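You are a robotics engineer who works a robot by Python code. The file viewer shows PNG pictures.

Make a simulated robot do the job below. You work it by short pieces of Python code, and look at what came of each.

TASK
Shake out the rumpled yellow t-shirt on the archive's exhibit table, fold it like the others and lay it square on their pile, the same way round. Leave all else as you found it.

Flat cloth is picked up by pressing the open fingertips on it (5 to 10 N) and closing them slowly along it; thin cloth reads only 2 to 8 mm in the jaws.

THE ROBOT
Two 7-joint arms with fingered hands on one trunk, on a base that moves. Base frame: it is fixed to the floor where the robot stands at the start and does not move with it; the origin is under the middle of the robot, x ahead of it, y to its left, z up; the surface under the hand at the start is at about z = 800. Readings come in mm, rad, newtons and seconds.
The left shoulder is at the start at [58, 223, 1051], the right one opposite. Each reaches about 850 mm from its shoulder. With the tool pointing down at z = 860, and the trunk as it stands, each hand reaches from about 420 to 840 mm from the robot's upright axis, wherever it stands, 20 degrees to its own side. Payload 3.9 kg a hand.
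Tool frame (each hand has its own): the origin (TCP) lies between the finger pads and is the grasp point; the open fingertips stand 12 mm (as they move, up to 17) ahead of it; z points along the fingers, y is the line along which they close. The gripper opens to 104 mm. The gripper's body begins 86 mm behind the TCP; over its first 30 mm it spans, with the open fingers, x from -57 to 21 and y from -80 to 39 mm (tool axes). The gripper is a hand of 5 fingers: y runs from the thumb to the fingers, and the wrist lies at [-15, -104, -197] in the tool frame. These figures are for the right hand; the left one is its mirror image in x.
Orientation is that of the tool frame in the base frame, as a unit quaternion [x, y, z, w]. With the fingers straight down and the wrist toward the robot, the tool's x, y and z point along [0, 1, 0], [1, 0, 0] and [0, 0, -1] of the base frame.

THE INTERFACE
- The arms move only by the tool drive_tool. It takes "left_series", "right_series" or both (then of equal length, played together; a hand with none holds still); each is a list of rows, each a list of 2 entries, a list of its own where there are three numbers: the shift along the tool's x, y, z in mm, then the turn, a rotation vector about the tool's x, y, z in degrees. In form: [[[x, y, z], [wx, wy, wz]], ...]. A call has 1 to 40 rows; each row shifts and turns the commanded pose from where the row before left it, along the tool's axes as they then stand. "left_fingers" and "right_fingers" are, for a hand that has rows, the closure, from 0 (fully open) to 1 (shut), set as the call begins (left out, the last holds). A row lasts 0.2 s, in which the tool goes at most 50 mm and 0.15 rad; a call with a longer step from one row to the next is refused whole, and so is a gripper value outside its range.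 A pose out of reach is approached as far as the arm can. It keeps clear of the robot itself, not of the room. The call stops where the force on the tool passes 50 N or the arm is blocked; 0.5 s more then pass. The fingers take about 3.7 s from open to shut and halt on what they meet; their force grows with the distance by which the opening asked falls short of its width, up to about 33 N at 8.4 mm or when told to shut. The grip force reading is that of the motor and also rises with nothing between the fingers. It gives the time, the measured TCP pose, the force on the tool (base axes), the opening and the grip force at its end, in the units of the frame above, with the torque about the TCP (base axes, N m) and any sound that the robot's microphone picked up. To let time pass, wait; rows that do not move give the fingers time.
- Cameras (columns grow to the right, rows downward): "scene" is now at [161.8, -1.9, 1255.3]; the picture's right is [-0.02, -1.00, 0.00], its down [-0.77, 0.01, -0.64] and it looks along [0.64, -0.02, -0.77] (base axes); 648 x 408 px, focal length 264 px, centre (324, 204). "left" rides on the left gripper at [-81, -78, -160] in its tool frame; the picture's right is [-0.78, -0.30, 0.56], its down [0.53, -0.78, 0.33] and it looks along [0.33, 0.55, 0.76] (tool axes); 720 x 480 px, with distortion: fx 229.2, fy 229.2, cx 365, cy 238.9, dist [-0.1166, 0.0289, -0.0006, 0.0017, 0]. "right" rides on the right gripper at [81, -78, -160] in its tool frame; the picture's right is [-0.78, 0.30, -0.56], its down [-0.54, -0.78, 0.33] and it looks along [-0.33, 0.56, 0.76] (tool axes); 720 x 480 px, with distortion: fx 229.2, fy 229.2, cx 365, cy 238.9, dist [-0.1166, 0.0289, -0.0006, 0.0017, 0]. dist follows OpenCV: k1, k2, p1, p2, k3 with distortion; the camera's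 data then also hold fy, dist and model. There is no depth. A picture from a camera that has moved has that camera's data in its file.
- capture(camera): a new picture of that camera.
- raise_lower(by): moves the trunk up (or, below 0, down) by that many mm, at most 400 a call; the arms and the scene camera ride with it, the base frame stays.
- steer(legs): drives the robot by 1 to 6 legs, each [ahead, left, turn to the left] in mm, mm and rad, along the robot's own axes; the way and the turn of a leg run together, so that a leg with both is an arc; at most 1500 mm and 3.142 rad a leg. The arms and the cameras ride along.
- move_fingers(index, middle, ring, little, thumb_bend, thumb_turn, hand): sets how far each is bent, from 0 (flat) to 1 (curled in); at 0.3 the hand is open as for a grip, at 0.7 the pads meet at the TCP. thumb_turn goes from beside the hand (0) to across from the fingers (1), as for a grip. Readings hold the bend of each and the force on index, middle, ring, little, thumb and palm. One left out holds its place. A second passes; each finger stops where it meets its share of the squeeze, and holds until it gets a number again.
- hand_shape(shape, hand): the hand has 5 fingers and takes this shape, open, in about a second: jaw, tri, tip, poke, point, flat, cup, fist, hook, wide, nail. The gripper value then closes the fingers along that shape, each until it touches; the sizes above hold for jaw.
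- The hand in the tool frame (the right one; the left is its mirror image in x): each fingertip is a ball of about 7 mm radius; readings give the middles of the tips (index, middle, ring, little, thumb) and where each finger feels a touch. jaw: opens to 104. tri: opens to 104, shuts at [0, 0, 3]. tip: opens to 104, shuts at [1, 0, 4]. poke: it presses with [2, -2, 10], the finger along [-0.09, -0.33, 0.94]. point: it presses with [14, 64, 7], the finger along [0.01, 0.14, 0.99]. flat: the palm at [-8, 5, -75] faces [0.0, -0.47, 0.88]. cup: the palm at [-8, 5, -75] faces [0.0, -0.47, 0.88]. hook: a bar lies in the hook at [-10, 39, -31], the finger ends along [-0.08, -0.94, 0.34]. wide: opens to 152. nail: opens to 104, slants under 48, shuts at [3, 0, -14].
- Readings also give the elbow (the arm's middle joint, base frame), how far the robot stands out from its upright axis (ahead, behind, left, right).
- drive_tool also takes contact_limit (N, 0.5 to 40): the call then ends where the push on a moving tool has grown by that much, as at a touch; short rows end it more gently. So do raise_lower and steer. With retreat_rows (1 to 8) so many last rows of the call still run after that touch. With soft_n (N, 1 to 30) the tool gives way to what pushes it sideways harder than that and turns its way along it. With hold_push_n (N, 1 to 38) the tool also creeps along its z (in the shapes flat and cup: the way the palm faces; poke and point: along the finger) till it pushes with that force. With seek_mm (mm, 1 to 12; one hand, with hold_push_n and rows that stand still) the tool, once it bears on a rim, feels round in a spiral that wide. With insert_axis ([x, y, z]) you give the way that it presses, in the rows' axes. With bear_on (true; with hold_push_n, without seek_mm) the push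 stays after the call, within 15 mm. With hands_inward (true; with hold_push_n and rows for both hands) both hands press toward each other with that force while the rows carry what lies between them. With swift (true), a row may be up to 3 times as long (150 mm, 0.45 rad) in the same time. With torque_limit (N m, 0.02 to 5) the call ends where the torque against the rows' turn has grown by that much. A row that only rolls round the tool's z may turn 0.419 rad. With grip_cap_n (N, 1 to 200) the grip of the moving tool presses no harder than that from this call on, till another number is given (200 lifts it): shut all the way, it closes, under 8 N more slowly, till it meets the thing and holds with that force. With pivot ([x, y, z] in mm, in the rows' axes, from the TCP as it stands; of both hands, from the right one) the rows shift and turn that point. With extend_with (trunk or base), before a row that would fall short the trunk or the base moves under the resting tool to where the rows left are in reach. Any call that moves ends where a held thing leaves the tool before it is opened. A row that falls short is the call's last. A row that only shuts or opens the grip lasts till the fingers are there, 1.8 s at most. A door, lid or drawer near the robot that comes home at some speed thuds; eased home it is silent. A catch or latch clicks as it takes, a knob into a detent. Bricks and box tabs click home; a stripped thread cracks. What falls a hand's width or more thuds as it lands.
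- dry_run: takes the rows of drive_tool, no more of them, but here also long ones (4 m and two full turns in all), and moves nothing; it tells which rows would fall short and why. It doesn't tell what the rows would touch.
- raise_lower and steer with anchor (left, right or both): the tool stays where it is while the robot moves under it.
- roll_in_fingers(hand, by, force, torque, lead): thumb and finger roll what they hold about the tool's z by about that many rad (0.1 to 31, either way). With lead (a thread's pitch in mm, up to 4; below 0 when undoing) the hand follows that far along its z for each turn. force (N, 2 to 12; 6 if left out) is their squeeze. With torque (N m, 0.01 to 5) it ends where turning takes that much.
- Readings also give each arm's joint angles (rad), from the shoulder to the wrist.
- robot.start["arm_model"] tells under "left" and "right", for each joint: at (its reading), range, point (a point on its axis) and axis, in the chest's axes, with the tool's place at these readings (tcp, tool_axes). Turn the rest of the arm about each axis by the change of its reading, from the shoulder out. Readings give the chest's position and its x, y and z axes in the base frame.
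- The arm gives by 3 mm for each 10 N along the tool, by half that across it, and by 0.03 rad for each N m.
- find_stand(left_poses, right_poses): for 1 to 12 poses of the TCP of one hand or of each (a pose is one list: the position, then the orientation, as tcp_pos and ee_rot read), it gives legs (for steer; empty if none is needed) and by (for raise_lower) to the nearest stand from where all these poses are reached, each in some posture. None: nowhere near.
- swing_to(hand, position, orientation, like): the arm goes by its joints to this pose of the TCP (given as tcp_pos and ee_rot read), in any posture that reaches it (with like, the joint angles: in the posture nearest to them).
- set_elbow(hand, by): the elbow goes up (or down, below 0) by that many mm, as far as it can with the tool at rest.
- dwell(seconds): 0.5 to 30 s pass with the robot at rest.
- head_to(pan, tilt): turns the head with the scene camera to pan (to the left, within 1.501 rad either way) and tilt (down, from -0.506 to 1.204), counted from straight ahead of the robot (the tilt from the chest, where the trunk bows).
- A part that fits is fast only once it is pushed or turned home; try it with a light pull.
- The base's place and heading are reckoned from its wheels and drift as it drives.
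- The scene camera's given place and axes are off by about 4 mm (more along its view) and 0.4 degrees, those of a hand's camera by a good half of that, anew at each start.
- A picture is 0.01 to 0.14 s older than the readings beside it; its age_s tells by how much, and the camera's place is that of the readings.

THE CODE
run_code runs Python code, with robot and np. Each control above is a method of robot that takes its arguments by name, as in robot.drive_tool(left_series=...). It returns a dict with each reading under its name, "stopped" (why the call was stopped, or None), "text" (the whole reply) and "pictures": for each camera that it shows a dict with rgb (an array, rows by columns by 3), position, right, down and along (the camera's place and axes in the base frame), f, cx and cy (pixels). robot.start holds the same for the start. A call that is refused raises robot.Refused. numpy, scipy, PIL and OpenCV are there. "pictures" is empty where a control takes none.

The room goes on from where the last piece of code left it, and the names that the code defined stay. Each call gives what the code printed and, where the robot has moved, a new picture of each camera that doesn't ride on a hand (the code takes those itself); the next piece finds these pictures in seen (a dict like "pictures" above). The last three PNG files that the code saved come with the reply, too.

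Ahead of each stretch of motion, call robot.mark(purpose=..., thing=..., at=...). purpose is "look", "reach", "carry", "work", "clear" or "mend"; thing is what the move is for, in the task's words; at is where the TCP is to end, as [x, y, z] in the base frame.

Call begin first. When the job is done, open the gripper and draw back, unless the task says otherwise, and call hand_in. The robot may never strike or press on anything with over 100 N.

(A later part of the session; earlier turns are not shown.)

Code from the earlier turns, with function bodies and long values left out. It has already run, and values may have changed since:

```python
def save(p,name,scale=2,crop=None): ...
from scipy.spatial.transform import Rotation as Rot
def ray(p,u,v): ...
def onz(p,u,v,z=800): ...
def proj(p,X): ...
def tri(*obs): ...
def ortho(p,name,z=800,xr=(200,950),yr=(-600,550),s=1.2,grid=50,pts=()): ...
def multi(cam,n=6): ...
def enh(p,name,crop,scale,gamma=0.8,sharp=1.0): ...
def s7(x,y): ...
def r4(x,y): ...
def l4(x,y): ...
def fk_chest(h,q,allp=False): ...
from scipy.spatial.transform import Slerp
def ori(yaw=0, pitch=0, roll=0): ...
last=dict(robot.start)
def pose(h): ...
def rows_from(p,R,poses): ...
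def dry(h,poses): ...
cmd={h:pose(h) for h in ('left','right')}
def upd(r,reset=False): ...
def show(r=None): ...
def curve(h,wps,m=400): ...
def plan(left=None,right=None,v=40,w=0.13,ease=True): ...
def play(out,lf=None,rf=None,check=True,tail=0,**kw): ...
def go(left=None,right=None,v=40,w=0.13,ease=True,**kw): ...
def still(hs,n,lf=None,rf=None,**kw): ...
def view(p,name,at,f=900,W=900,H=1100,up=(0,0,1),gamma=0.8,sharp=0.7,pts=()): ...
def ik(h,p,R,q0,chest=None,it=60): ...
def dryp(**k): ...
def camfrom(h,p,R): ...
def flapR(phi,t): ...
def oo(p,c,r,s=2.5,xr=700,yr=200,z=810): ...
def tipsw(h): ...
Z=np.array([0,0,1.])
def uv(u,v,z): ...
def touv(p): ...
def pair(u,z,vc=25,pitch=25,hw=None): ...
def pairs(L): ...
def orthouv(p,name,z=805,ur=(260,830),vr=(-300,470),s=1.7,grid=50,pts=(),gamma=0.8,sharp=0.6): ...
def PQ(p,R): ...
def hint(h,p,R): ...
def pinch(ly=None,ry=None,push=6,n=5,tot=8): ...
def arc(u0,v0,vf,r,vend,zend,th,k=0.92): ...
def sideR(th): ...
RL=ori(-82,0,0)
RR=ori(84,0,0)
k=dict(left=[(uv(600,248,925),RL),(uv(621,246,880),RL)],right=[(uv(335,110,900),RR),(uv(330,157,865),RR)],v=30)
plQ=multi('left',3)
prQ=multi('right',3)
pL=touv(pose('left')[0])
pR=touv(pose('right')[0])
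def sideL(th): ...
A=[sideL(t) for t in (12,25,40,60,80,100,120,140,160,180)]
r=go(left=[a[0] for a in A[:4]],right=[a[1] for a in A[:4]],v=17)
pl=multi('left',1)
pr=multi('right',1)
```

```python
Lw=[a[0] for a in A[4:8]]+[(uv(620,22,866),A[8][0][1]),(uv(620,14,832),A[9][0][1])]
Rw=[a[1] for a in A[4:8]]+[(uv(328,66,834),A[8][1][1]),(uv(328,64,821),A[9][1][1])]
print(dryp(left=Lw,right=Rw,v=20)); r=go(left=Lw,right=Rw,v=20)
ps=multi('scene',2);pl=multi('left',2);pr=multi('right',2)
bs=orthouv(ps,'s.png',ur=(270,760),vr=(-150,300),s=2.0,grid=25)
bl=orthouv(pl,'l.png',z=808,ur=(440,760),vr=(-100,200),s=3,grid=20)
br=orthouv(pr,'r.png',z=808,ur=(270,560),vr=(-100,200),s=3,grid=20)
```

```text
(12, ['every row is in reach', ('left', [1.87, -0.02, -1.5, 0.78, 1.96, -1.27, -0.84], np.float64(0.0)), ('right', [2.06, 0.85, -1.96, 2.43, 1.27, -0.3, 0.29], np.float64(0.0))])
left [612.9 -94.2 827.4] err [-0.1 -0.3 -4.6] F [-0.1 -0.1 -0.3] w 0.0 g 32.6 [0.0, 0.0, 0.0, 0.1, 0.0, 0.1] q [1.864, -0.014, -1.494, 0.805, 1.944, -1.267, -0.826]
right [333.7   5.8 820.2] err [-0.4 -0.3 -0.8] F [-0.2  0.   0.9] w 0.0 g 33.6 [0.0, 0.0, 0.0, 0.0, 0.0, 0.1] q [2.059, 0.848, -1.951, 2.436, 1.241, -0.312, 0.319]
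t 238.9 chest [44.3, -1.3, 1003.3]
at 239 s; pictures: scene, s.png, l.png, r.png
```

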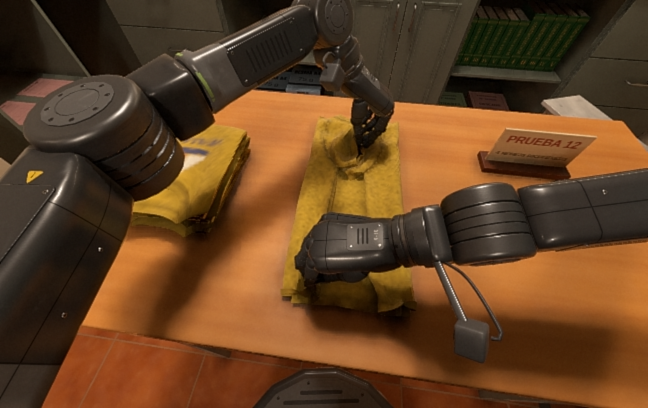

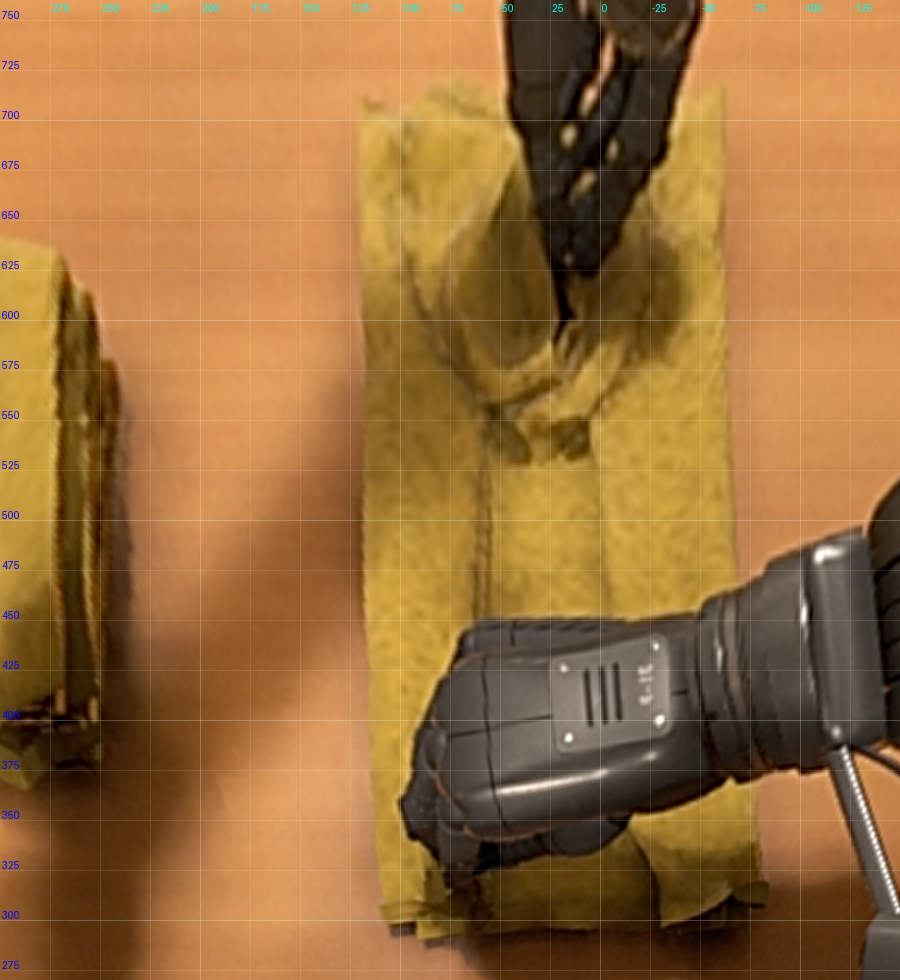

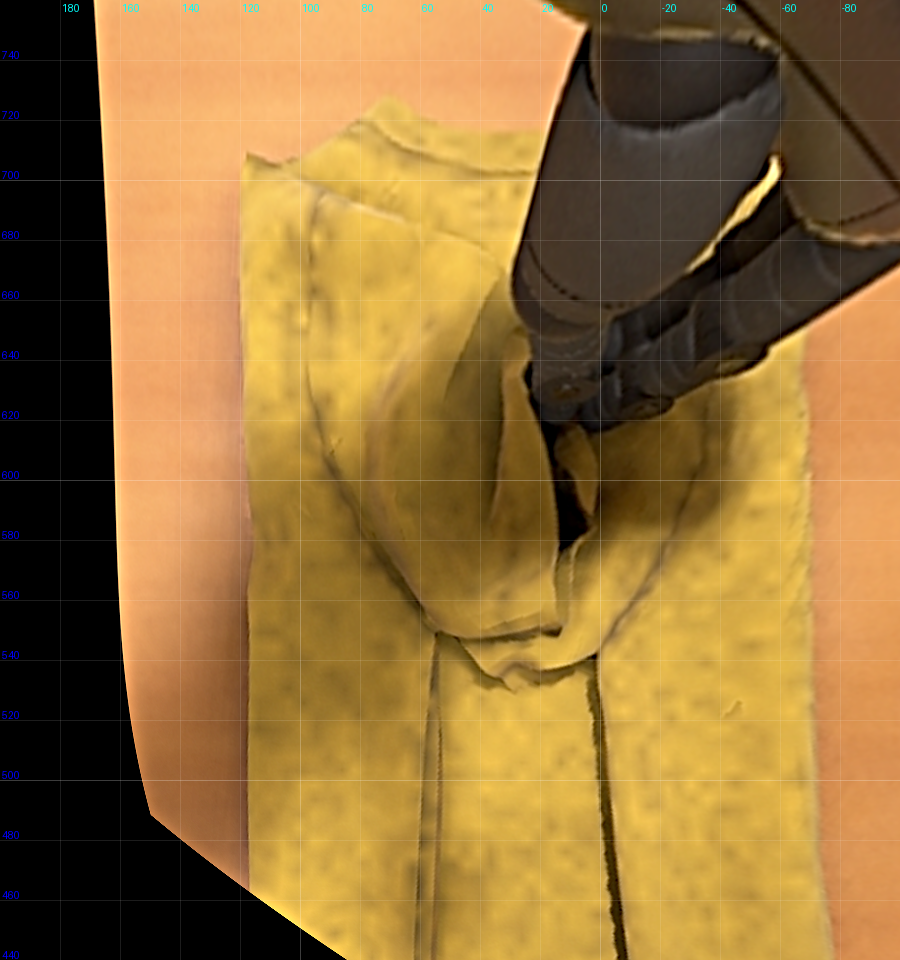

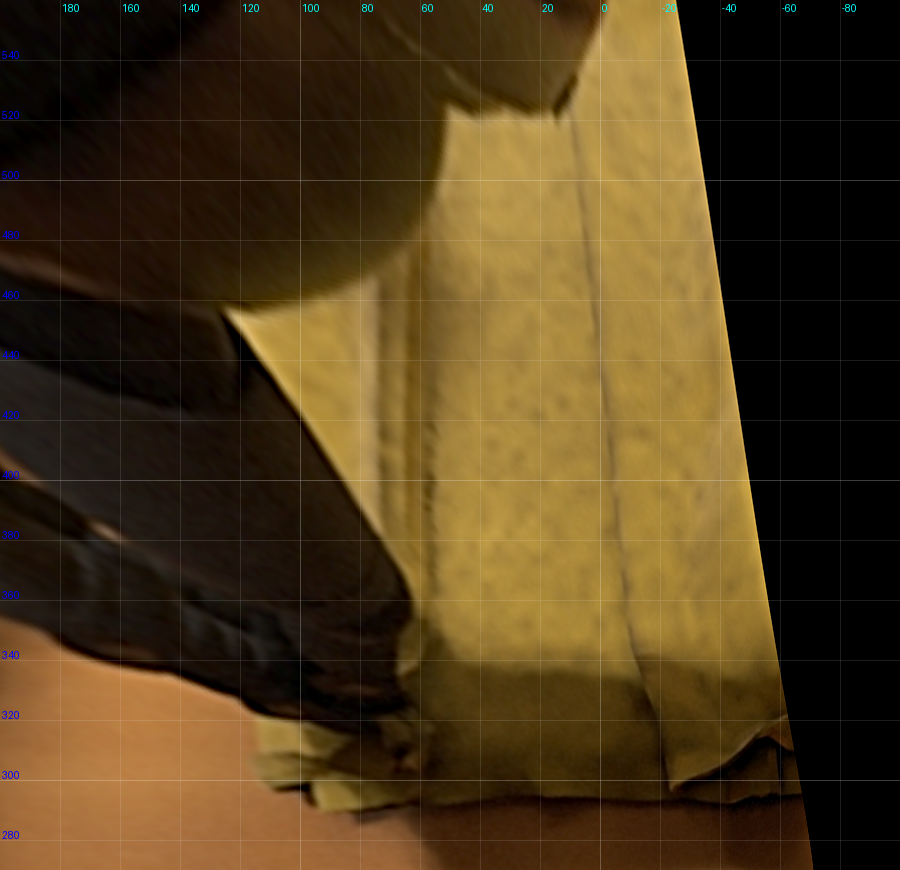

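```python
import inspect
ps=multi('scene'); pl=multi('left',3); pr=multi('right',3)
b=orthouv(ps,'o.png',805,(230,800),(-200,480),1.6,50)
from PIL import Image
Image.fromarray(np.vstack([pl['rgb'],pr['rgb']])).save('h.png')
Image.fromarray(ps['rgb']).resize((1296,816),Image.LANCZOS).save('s.png')
```

```text
at 239 s; pictures: o.png, h.png, s.png
```

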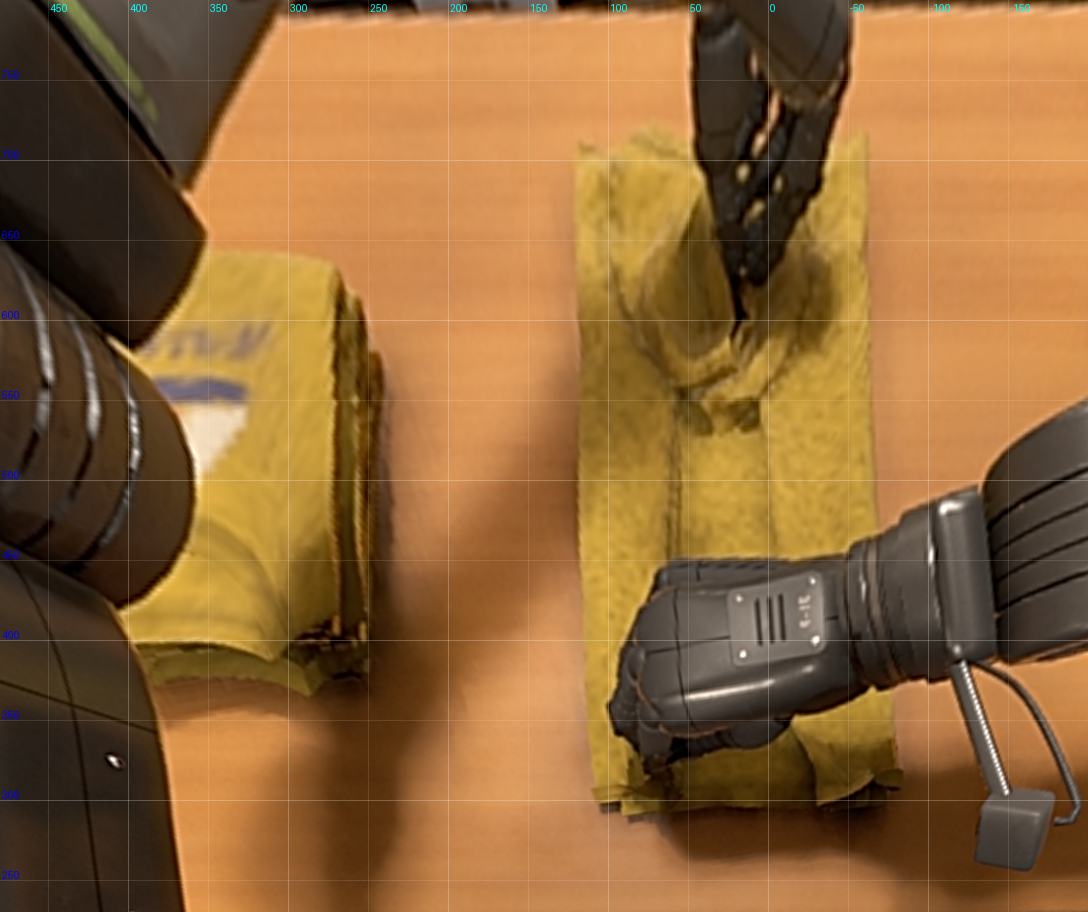

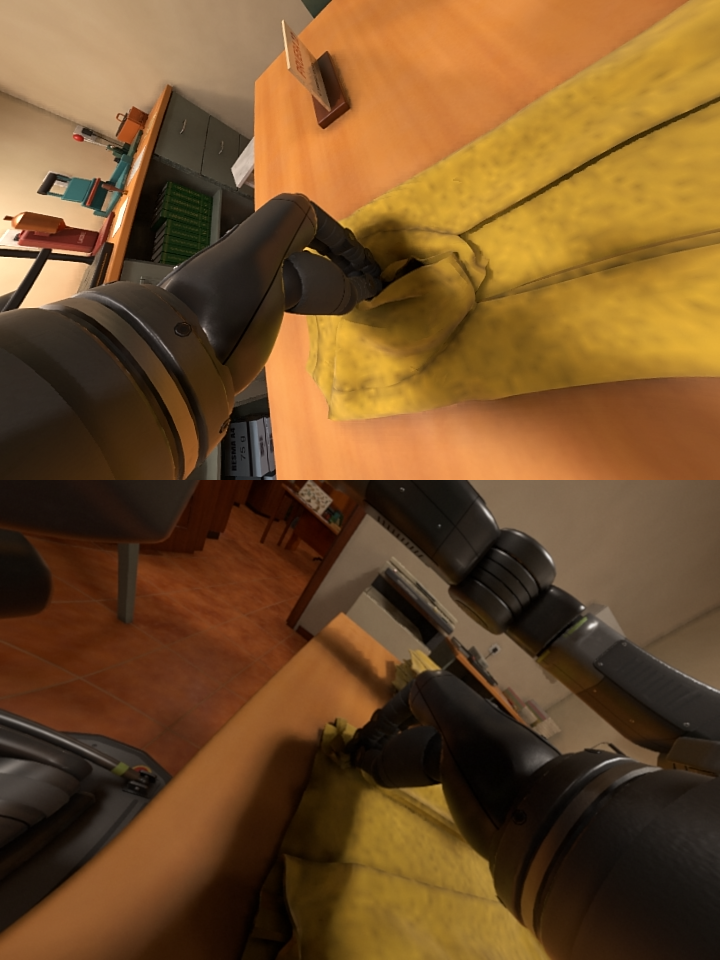

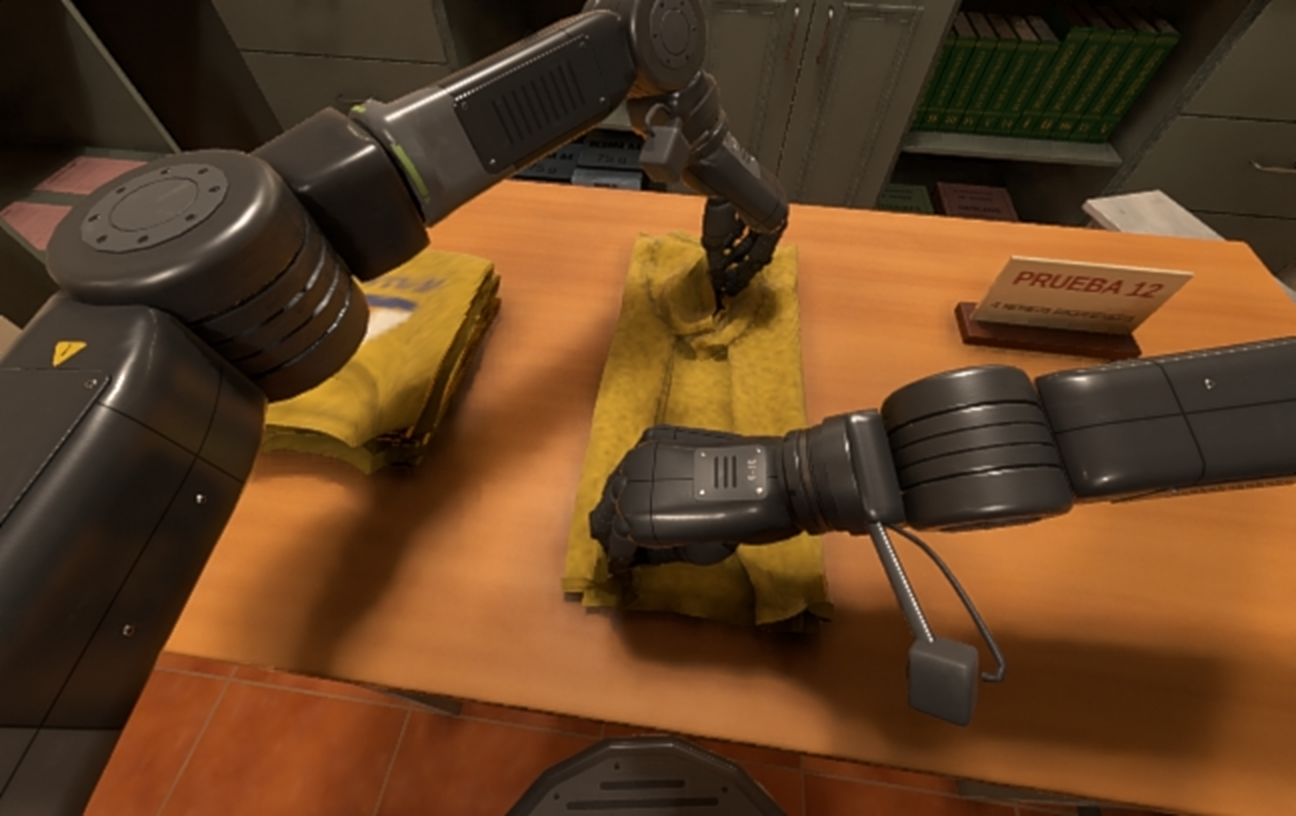

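```python
q=view(pl,'a.png',uv(610,30,815),f=900,W=1100,H=900)
q2=view(pr,'b.png',uv(320,30,810),f=900,W=1100,H=900)
q3=view(ps,'c.png',uv(620,30,815),f=2200,W=1100,H=900)
print(touv(pl['position']),touv(pr['position']))
```

```text
[532.1  63.7 993.6] [255.9 -73.3 938.6]
at 239 s; pictures: a.png, b.png, c.png
```

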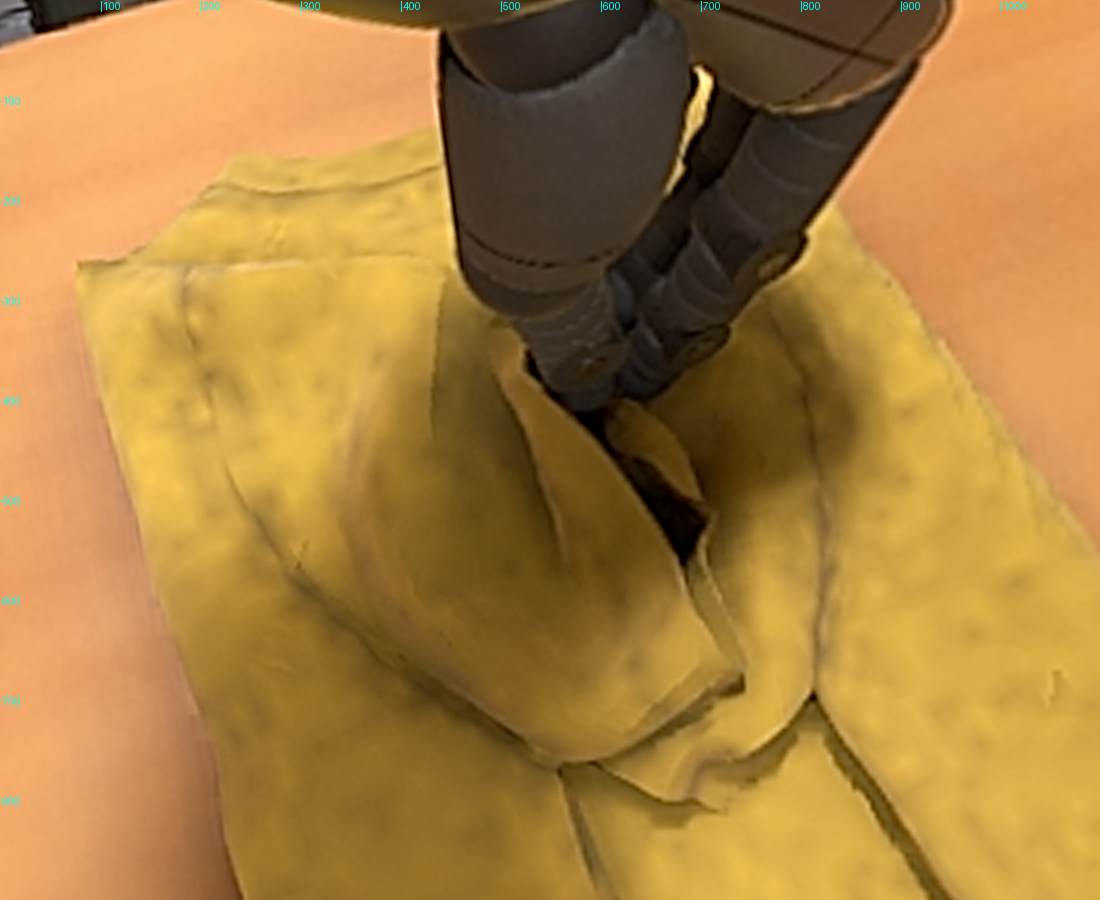

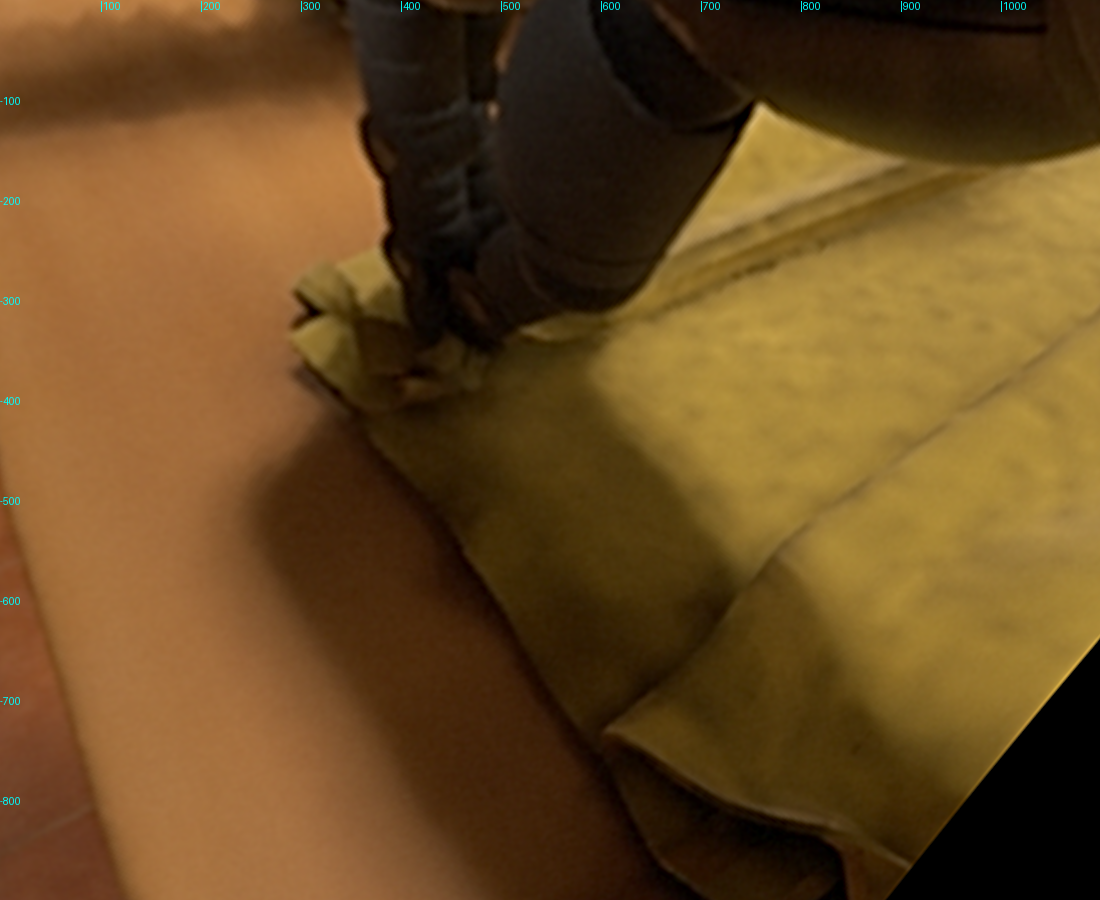

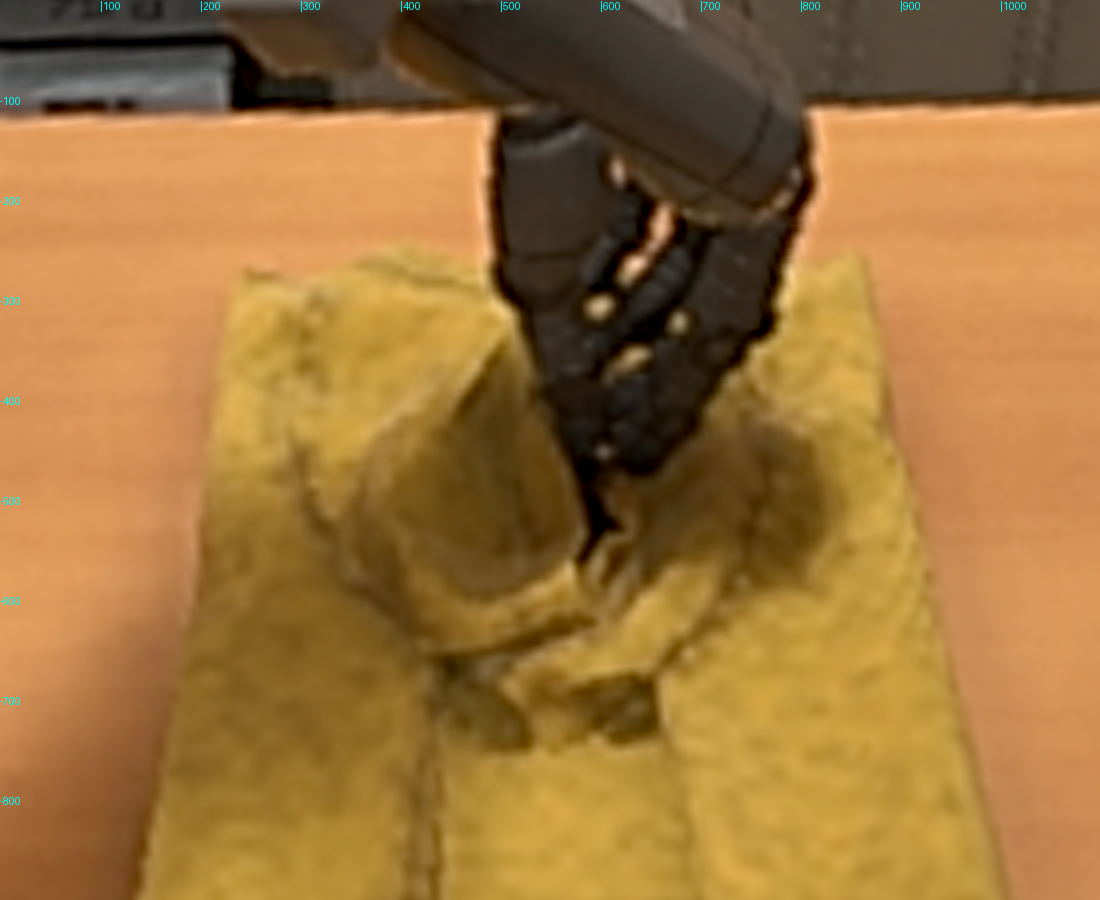

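```python
robot.mark(purpose="work",thing="left side of the yellow t-shirt",at=list(uv(617,-3,830)))
r=go(left=[(uv(617,-3,830),ori(-92,-5,0))],right=[(uv(328,57,821),ori(84,22,0))],v=7)
ps=multi('scene'); pl=multi('left',3)
b=orthouv(ps,'o.png',805,(230,800),(-200,300),1.8,50)
q=view(pl,'a.png',uv(610,30,815),f=900,W=1100,H=900)
```

```text
left [ 607.4 -110.   824.9] err [ 0.3  0.1 -5.1] F [ 0.   0.2 -0.1] w 0.0 g 32.9 [0.0, 0.1, 0.1, 0.0, 0.1, 0.0] q [1.861, -0.049, -1.492, 0.792, 1.932, -1.257, -0.806]
right [332.4  -1.5 820. ] err [-0.5 -0.7 -1. ] F [-0.2  0.5  0.4] w 0.0 g 33.4 [0.1, 0.0, 0.0, 0.0, 0.0, 0.1] q [2.08, 0.874, -1.979, 2.445, 1.281, -0.297, 0.271]
t 240.0 chest [44.3, -1.5, 1003.3]
at 240 s; pictures: scene, o.png, a.png
```

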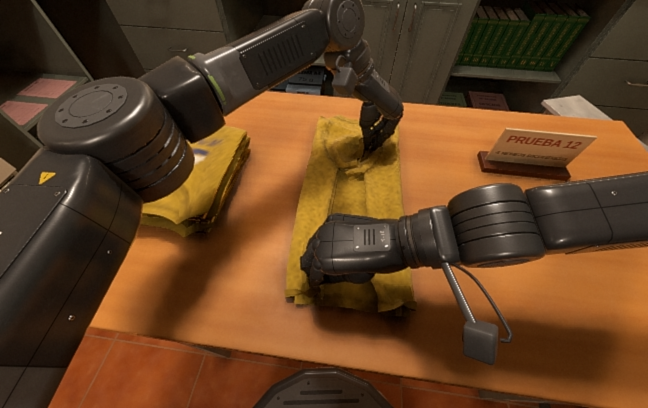

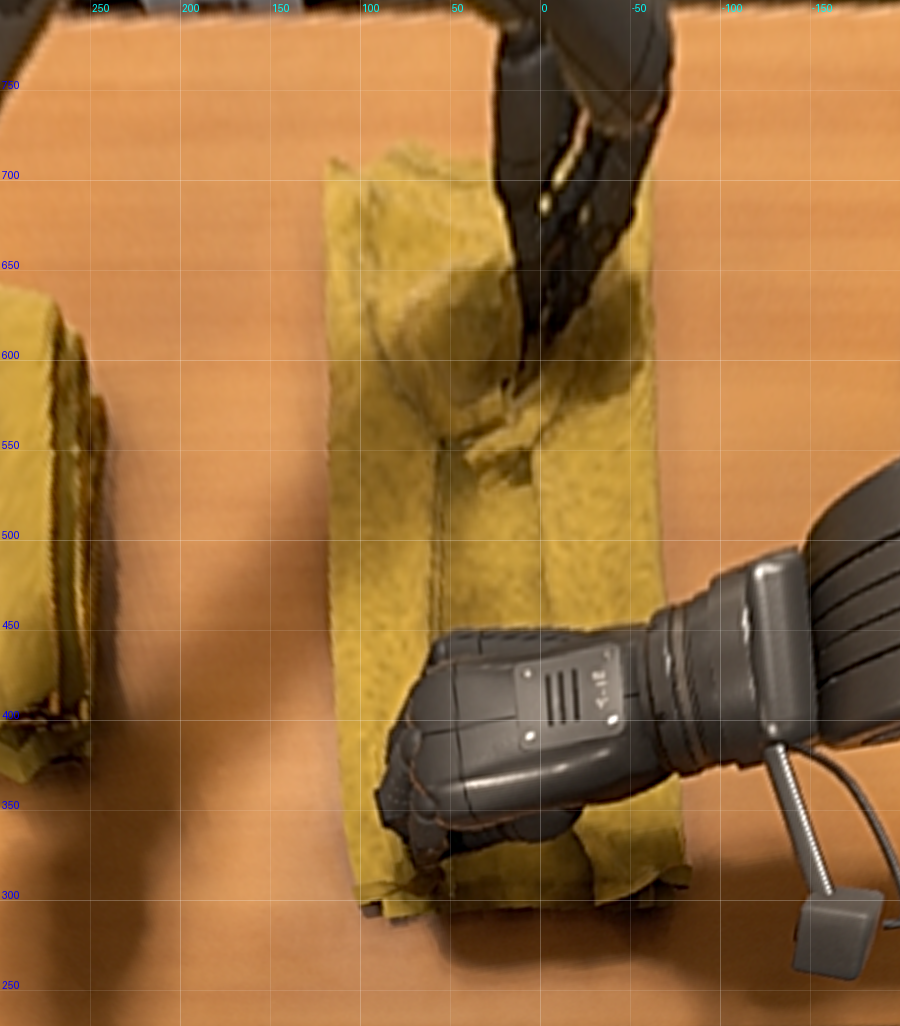

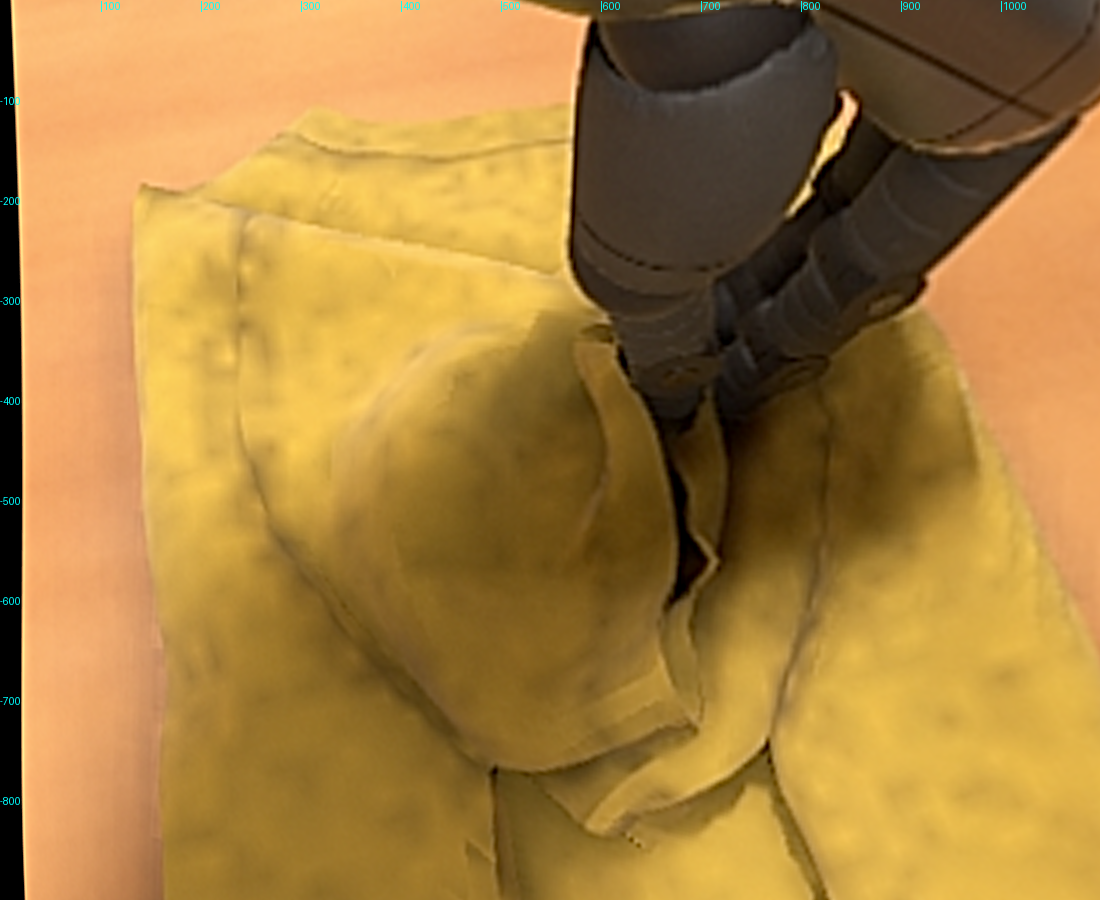

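```python
import time
def chk(h,p,R,q=None):
    q=last[h+'_joint angles'] if q is None else q
    q,e=ik(h,p,R,q); return q,e
for dy in (25,35,45):
  for pit in (0,-10):
    L=[(uv(617,-3,880),ori(-92,-5,0)),(uv(470,90,920),ori(-60,0,0)),(uv(310,85,880),ori(-8-dy,pit,0)),(uv(305,85,815),ori(-8-dy,pit,0))]
    Rr=[(uv(328,50,870),ori(84,22,0)),(uv(320,-20,890),ori(50,10,0)),(uv(310,-58,880),ori(-8+dy,pit,0)),(uv(305,-58,815),ori(-8+dy,pit,0))]
    print(dy,pit,dryp(left=L,right=Rr))
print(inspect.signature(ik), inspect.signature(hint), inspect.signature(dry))
```

```text
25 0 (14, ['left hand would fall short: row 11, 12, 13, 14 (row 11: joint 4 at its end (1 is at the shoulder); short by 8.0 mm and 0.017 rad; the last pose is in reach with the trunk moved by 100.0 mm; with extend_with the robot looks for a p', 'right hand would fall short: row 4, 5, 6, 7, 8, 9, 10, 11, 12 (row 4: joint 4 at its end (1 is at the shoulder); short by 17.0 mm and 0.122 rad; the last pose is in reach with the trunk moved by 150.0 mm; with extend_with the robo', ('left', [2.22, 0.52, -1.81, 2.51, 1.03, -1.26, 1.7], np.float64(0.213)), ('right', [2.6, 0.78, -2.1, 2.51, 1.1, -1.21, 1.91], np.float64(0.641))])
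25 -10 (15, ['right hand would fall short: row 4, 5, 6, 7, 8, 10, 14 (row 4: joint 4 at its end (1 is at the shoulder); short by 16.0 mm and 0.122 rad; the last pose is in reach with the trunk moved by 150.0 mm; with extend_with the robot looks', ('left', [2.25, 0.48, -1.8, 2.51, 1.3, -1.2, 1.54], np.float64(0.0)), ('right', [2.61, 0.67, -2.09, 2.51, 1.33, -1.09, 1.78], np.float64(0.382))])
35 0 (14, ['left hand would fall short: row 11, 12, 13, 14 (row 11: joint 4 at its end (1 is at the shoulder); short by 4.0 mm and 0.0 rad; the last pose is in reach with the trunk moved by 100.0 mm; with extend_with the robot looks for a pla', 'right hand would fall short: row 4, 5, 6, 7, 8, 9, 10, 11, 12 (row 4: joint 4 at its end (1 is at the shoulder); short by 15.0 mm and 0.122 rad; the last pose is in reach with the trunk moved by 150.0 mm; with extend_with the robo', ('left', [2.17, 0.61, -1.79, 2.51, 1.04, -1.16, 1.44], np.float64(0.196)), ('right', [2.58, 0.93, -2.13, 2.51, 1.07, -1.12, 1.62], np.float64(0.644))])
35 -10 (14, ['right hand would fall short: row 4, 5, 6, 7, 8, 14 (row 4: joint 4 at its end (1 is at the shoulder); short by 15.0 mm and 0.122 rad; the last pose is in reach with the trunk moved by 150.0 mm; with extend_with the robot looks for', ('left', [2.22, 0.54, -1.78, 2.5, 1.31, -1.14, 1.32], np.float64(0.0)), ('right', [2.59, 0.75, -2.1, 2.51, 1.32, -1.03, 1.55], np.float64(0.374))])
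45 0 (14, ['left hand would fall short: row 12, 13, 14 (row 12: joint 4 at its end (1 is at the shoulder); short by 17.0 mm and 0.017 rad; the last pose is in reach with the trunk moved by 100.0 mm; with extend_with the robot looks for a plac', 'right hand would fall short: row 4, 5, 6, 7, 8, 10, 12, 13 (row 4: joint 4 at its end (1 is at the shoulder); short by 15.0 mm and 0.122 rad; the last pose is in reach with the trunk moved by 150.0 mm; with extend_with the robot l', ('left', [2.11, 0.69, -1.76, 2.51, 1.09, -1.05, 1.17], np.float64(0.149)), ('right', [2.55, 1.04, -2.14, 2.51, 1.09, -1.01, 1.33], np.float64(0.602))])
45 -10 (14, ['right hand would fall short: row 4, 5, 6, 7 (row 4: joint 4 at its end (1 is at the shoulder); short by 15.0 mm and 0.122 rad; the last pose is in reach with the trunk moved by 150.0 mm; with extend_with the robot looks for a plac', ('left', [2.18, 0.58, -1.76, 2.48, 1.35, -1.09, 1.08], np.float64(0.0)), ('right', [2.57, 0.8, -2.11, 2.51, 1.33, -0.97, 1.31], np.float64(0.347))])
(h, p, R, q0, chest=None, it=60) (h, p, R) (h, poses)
at 240 s; pictures: scene
```

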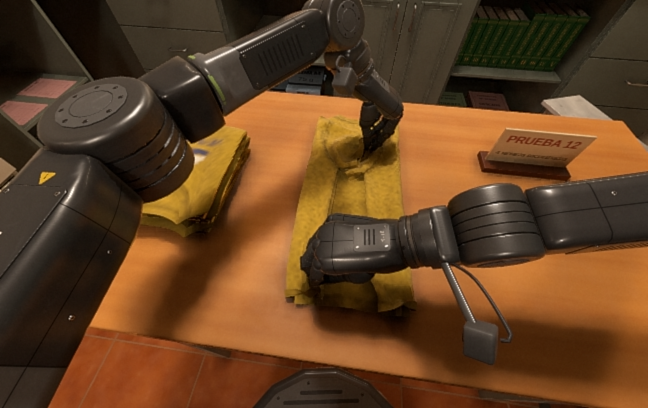

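```python
print(robot.start['chest position'],robot.start['chest axes'],robot.start['trunk travel left (down, up)'])
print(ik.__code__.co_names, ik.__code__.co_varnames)
import dis
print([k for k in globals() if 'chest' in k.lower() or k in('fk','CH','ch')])
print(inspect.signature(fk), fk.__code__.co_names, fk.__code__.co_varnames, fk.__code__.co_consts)
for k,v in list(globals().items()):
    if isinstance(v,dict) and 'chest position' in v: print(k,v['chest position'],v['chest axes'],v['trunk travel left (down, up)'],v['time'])
```

```text
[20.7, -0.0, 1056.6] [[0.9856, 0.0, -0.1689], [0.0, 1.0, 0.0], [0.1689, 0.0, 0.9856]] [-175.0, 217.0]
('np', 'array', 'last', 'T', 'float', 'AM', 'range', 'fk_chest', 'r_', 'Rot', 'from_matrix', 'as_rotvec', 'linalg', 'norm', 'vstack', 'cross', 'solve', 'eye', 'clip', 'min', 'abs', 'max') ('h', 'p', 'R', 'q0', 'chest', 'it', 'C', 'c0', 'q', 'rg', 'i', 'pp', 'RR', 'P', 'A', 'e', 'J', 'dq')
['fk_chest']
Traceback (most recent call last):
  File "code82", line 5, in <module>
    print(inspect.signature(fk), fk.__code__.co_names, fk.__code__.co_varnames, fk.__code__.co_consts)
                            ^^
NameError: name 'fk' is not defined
at 240 s; pictures: none, as the robot has not moved
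```

```python
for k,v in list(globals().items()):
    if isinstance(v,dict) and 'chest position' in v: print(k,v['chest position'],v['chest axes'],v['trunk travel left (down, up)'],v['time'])
dis.dis(ik.__code__) if False else None
import io,contextlib
s=io.StringIO()
with contextlib.redirect_stdout(s): dis.dis(ik)
print(s.getvalue()[:2200])
R=ori(-43,0,0)
def PQ_(p,R): return list(map(float,p))+list(map(float,Rot.from_matrix(R).as_quat()))
Lp=[PQ_(uv(305,85,812),ori(-43,0,0)),PQ_(uv(340,88,920),ori(-43,0,0)),PQ_(uv(500,92,1000),ori(-43,0,0)),PQ_(uv(700,100,812),ori(-43,0,0))]
Rp=[PQ_(uv(305,-58,812),ori(27,0,0)),PQ_(uv(340,-55,920),ori(27,0,0)),PQ_(uv(500,-50,1000),ori(27,0,0)),PQ_(uv(700,-42,812),ori(27,0,0))]
print(robot.find_stand(left_poses=Lp,right_poses=Rp)['text'])
```

```text
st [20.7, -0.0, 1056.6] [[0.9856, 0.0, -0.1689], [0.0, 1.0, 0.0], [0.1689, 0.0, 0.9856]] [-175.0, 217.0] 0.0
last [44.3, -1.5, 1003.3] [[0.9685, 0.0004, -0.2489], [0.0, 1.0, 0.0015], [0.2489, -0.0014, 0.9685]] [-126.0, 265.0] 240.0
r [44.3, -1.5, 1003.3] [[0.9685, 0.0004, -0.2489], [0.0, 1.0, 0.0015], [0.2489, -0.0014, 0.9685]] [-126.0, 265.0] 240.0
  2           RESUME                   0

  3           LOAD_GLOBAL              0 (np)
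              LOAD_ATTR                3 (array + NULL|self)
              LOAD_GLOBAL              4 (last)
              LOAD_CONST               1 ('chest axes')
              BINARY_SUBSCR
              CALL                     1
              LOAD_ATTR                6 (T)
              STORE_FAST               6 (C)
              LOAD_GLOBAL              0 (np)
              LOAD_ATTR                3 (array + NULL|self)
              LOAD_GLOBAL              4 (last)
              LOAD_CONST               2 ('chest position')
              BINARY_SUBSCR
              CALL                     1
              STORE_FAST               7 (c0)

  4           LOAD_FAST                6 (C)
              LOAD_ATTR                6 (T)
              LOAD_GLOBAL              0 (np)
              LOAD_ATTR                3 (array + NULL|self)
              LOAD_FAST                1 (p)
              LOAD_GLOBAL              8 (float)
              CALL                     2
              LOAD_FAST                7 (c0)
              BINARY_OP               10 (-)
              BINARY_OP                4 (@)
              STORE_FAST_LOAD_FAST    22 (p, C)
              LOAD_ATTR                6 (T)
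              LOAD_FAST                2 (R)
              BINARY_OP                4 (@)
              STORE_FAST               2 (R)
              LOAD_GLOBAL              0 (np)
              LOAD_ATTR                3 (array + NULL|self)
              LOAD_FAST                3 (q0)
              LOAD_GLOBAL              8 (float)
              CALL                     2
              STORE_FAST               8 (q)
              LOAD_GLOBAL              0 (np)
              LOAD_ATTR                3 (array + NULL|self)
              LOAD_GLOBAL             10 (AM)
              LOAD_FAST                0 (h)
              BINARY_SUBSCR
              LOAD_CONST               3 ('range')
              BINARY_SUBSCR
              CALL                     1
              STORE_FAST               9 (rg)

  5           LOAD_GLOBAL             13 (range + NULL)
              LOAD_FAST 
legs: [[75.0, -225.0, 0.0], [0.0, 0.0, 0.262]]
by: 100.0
at 240 s; pictures: scene
```

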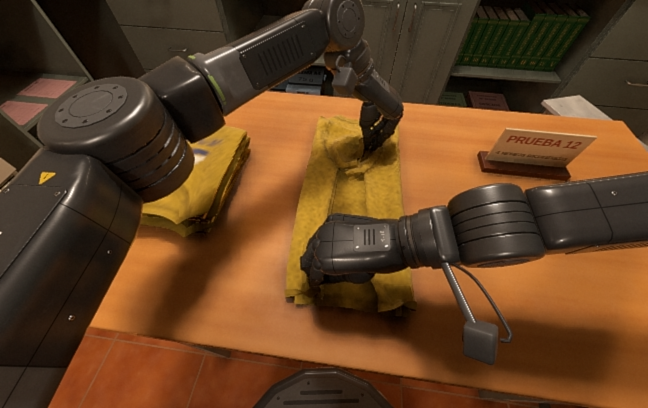

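```python
seenp={}
for k,v in list(globals().items()):
    if isinstance(v,dict) and 'position' in v and 'rgb' in v and np.asarray(v['rgb']).shape[:2]==(408,648):
        seenp[k]=(np.round(v['position']),np.round(np.degrees(np.arcsin(-v['along'][2])),1))
p0=robot.start['pictures']['scene']; print('start',p0['position'],np.degrees(np.arcsin(-p0['along'][2])))
print(seenp)
```

```text
start [ 161.8   -1.9 1255.3] 50.246251859842346
{'ps': (array([ 201.,   -3., 1190.]), np.float64(54.9)), 'ps0': (array([ 162.,   -2., 1255.]), np.float64(50.2)), 'psA': (array([  78.,   -3., 1461.]), np.float64(40.9)), 'psF': (array([  78.,   -2., 1460.]), np.float64(40.8))}
at 240 s; pictures: none, as the robot has not moved
```

```python
zs=[1003.3,1056.6,1242];cx_=np.polyfit(zs,[44.3,20.7,-29],2);cp_=np.polyfit(zs,[14.4,9.72,0.37],2)
class AtChest:
    def __init__(s,z,dx=0,dy=0): s.z=z;s.dx=dx;s.dy=dy
    def __enter__(s):
        s.old=(last['chest position'],last['chest axes'])
        last['chest position']=[np.polyval(cx_,s.z)+s.dx,s.dy,s.z]; last['chest axes']=Rot.from_euler('y',np.polyval(cp_,s.z),degrees=True).as_matrix().T.tolist()
    def __exit__(s,*a): last['chest position'],last['chest axes']=s.old
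def track(h,poses,q=None,n=6):
    q=np.array(last[h+'_joint angles']) if q is None else q; out=[]
    pp,RR=poses[0]
    for p,R in poses:
        sl=Slerp([0,1],Rot.from_matrix([RR,R]))
        for t in np.linspace(0,1,n)[1:]:
            q,e=ik(h,pp+(p-pp)*t,sl(t).as_matrix(),q)
        pp,RR=p,R; out.append((np.round(q,2).tolist(),round(float(e),2)))
    return out
for zc in (1080,1130,1180):
    print('--',zc)
    with AtChest(zc):
        for h,sg,v0,v1,first in (('left',-1,85,100,[(uv(560,20,900),ori(-80,0,0)),(uv(450,90,920),ori(-60,0,0))]),('right',1,-58,-42,[(uv(328,50,870),ori(84,22,0))])):
            y=-8+sg*33
            P=first+[(uv(308,v0,860),ori(y,-5,0)),(uv(305,v0,812),ori(y,0,0)),(uv(340,v0,920),ori(y,-10,0)),(uv(500,(v0+v1)/2,1000),ori(y,0,0)),(uv(660,v1,920),ori(y,0,0)),(uv(700,v1,812),ori(y,0,0))]
            for o in track(h,P)[len(first):]: print(h,o)
```

```text
-- 1080
left ([1.92, 0.58, -1.82, 2.47, 1.03, -1.16, 1.32], 0.0)
left ([1.76, 0.6, -1.93, 2.5, 0.67, -1.17, 1.42], 0.0)
left ([2.09, 0.56, -1.73, 2.28, 1.43, -1.15, 1.08], 0.0)
left ([2.08, 0.51, -1.66, 1.76, 1.55, -1.06, 0.62], 0.0)
left ([1.82, 0.19, -1.65, 0.99, 1.64, -0.94, 0.1], 0.0)
left ([1.61, 0.0, -1.63, 0.58, 1.68, -0.82, -0.19], 0.0)
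right ([1.82, 0.88, -1.74, 2.51, 0.97, -1.38, 1.45], 0.29)
right ([1.64, 0.91, -1.91, 2.51, 0.54, -1.39, 1.52], 0.36)
right ([2.0, 0.87, -1.61, 2.51, 1.39, -1.36, 1.24], 0.0)
right ([2.03, 0.87, -1.55, 2.02, 1.43, -1.24, 0.78], 0.0)
right ([1.82, 0.65, -1.61, 1.4, 1.43, -1.0, 0.38], 0.0)
right ([1.63, 0.55, -1.64, 1.16, 1.4, -0.8, 0.25], 0.0)
-- 1130
left ([1.7, 0.59, -1.88, 2.39, 0.84, -1.14, 1.28], 0.0)
left ([1.54, 0.61, -1.97, 2.39, 0.51, -1.12, 1.36], 0.0)
left ([1.89, 0.55, -1.79, 2.25, 1.25, -1.12, 1.08], 0.0)
left ([1.92, 0.5, -1.7, 1.75, 1.44, -0.99, 0.63], 0.0)
left ([1.67, 0.14, -1.65, 0.87, 1.63, -0.87, 0.02], 0.0)
left ([1.44, -0.12, -1.53, 0.3, 1.7, -0.78, -0.41], 0.04)
right ([1.41, 0.89, -1.64, 2.51, 0.73, -1.42, 1.33], 0.15)
right ([1.24, 0.91, -1.78, 2.51, 0.35, -1.36, 1.37], 0.12)
right ([1.61, 0.87, -1.5, 2.48, 1.15, -1.43, 1.19], 0.0)
right ([1.71, 0.86, -1.4, 2.02, 1.26, -1.26, 0.76], 0.0)
right ([1.56, 0.61, -1.45, 1.32, 1.29, -1.0, 0.32], 0.0)
right ([1.4, 0.47, -1.47, 0.99, 1.32, -0.79, 0.12], 0.0)
-- 1180
left ([1.5, 0.59, -1.91, 2.3, 0.69, -1.1, 1.24], 0.0)
left ([1.34, 0.62, -1.97, 2.26, 0.39, -1.05, 1.3], 0.0)
left ([1.7, 0.55, -1.83, 2.19, 1.09, -1.09, 1.07], 0.0)
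left ([1.77, 0.49, -1.72, 1.72, 1.33, -0.92, 0.64], 0.0)
left ([1.53, 0.08, -1.64, 0.72, 1.63, -0.82, -0.09], 0.0)
left ([1.3, -0.24, -1.41, 0.03, 1.73, -0.74, -0.65], 0.16)
right ([1.08, 0.88, -1.55, 2.5, 0.54, -1.39, 1.2], 0.0)
right ([0.92, 0.91, -1.64, 2.44, 0.22, -1.27, 1.25], 0.0)
right ([1.28, 0.86, -1.42, 2.42, 0.94, -1.44, 1.1], 0.0)
right ([1.43, 0.84, -1.29, 1.99, 1.11, -1.26, 0.72], 0.0)
right ([1.36, 0.56, -1.33, 1.23, 1.19, -0.97, 0.25], 0.0)
right ([1.23, 0.36, -1.32, 0.77, 1.27, -0.75, -0.05], 0.0)
at 240 s; pictures: none, as the robot has not moved
```

```python
robot.mark(purpose="clear",thing="left side of the yellow t-shirt",at=list(uv(617,-3,865)))
out={}
for h,dz in (('left',[0,1,2,4,7,14,26,38]),('right',[1,2,4,6,9,16,28,40])):
    p,R=cmd[h]; out[h]=[(p+Z*d,R) for d in dz]
r=play(out,lf=0.76,rf=0.76); show(r)
ps=multi('scene'); pl=multi('left',3); pr=multi('right',3)
b=orthouv(ps,'o.png',805,(230,800),(-200,300),1.8,50)
q=view(pl,'a.png',uv(610,30,815),f=900,W=1100,H=900)
q2=view(pr,'b.png',uv(320,30,810),f=900,W=1100,H=900)
```

```text
left [ 607.4 -110.5  862.9] err [ 0.3 -0.4 -5.1] F [ 0.   0.  -0.1] w 24.1 g 0.0 [0.0, 0.0, 0.0, 0.0, 0.0, 0.0] q [1.934, -0.063, -1.489, 0.757, 1.981, -1.307, -0.799]
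right [332.2  -1.4 859.2] err [-0.7 -0.6 -1.8] F [-0.3  0.2  0. ] w 24.8 g 0.1 [0.0, 0.0, 0.1, 0.0, 0.0, 0.0] q [2.255, 0.873, -1.986, 2.452, 1.564, -0.291, 0.145]
t 243.0 chest [44.8, -1.5, 1002.1]
at 243 s; pictures: scene, o.png, a.png, b.png
```

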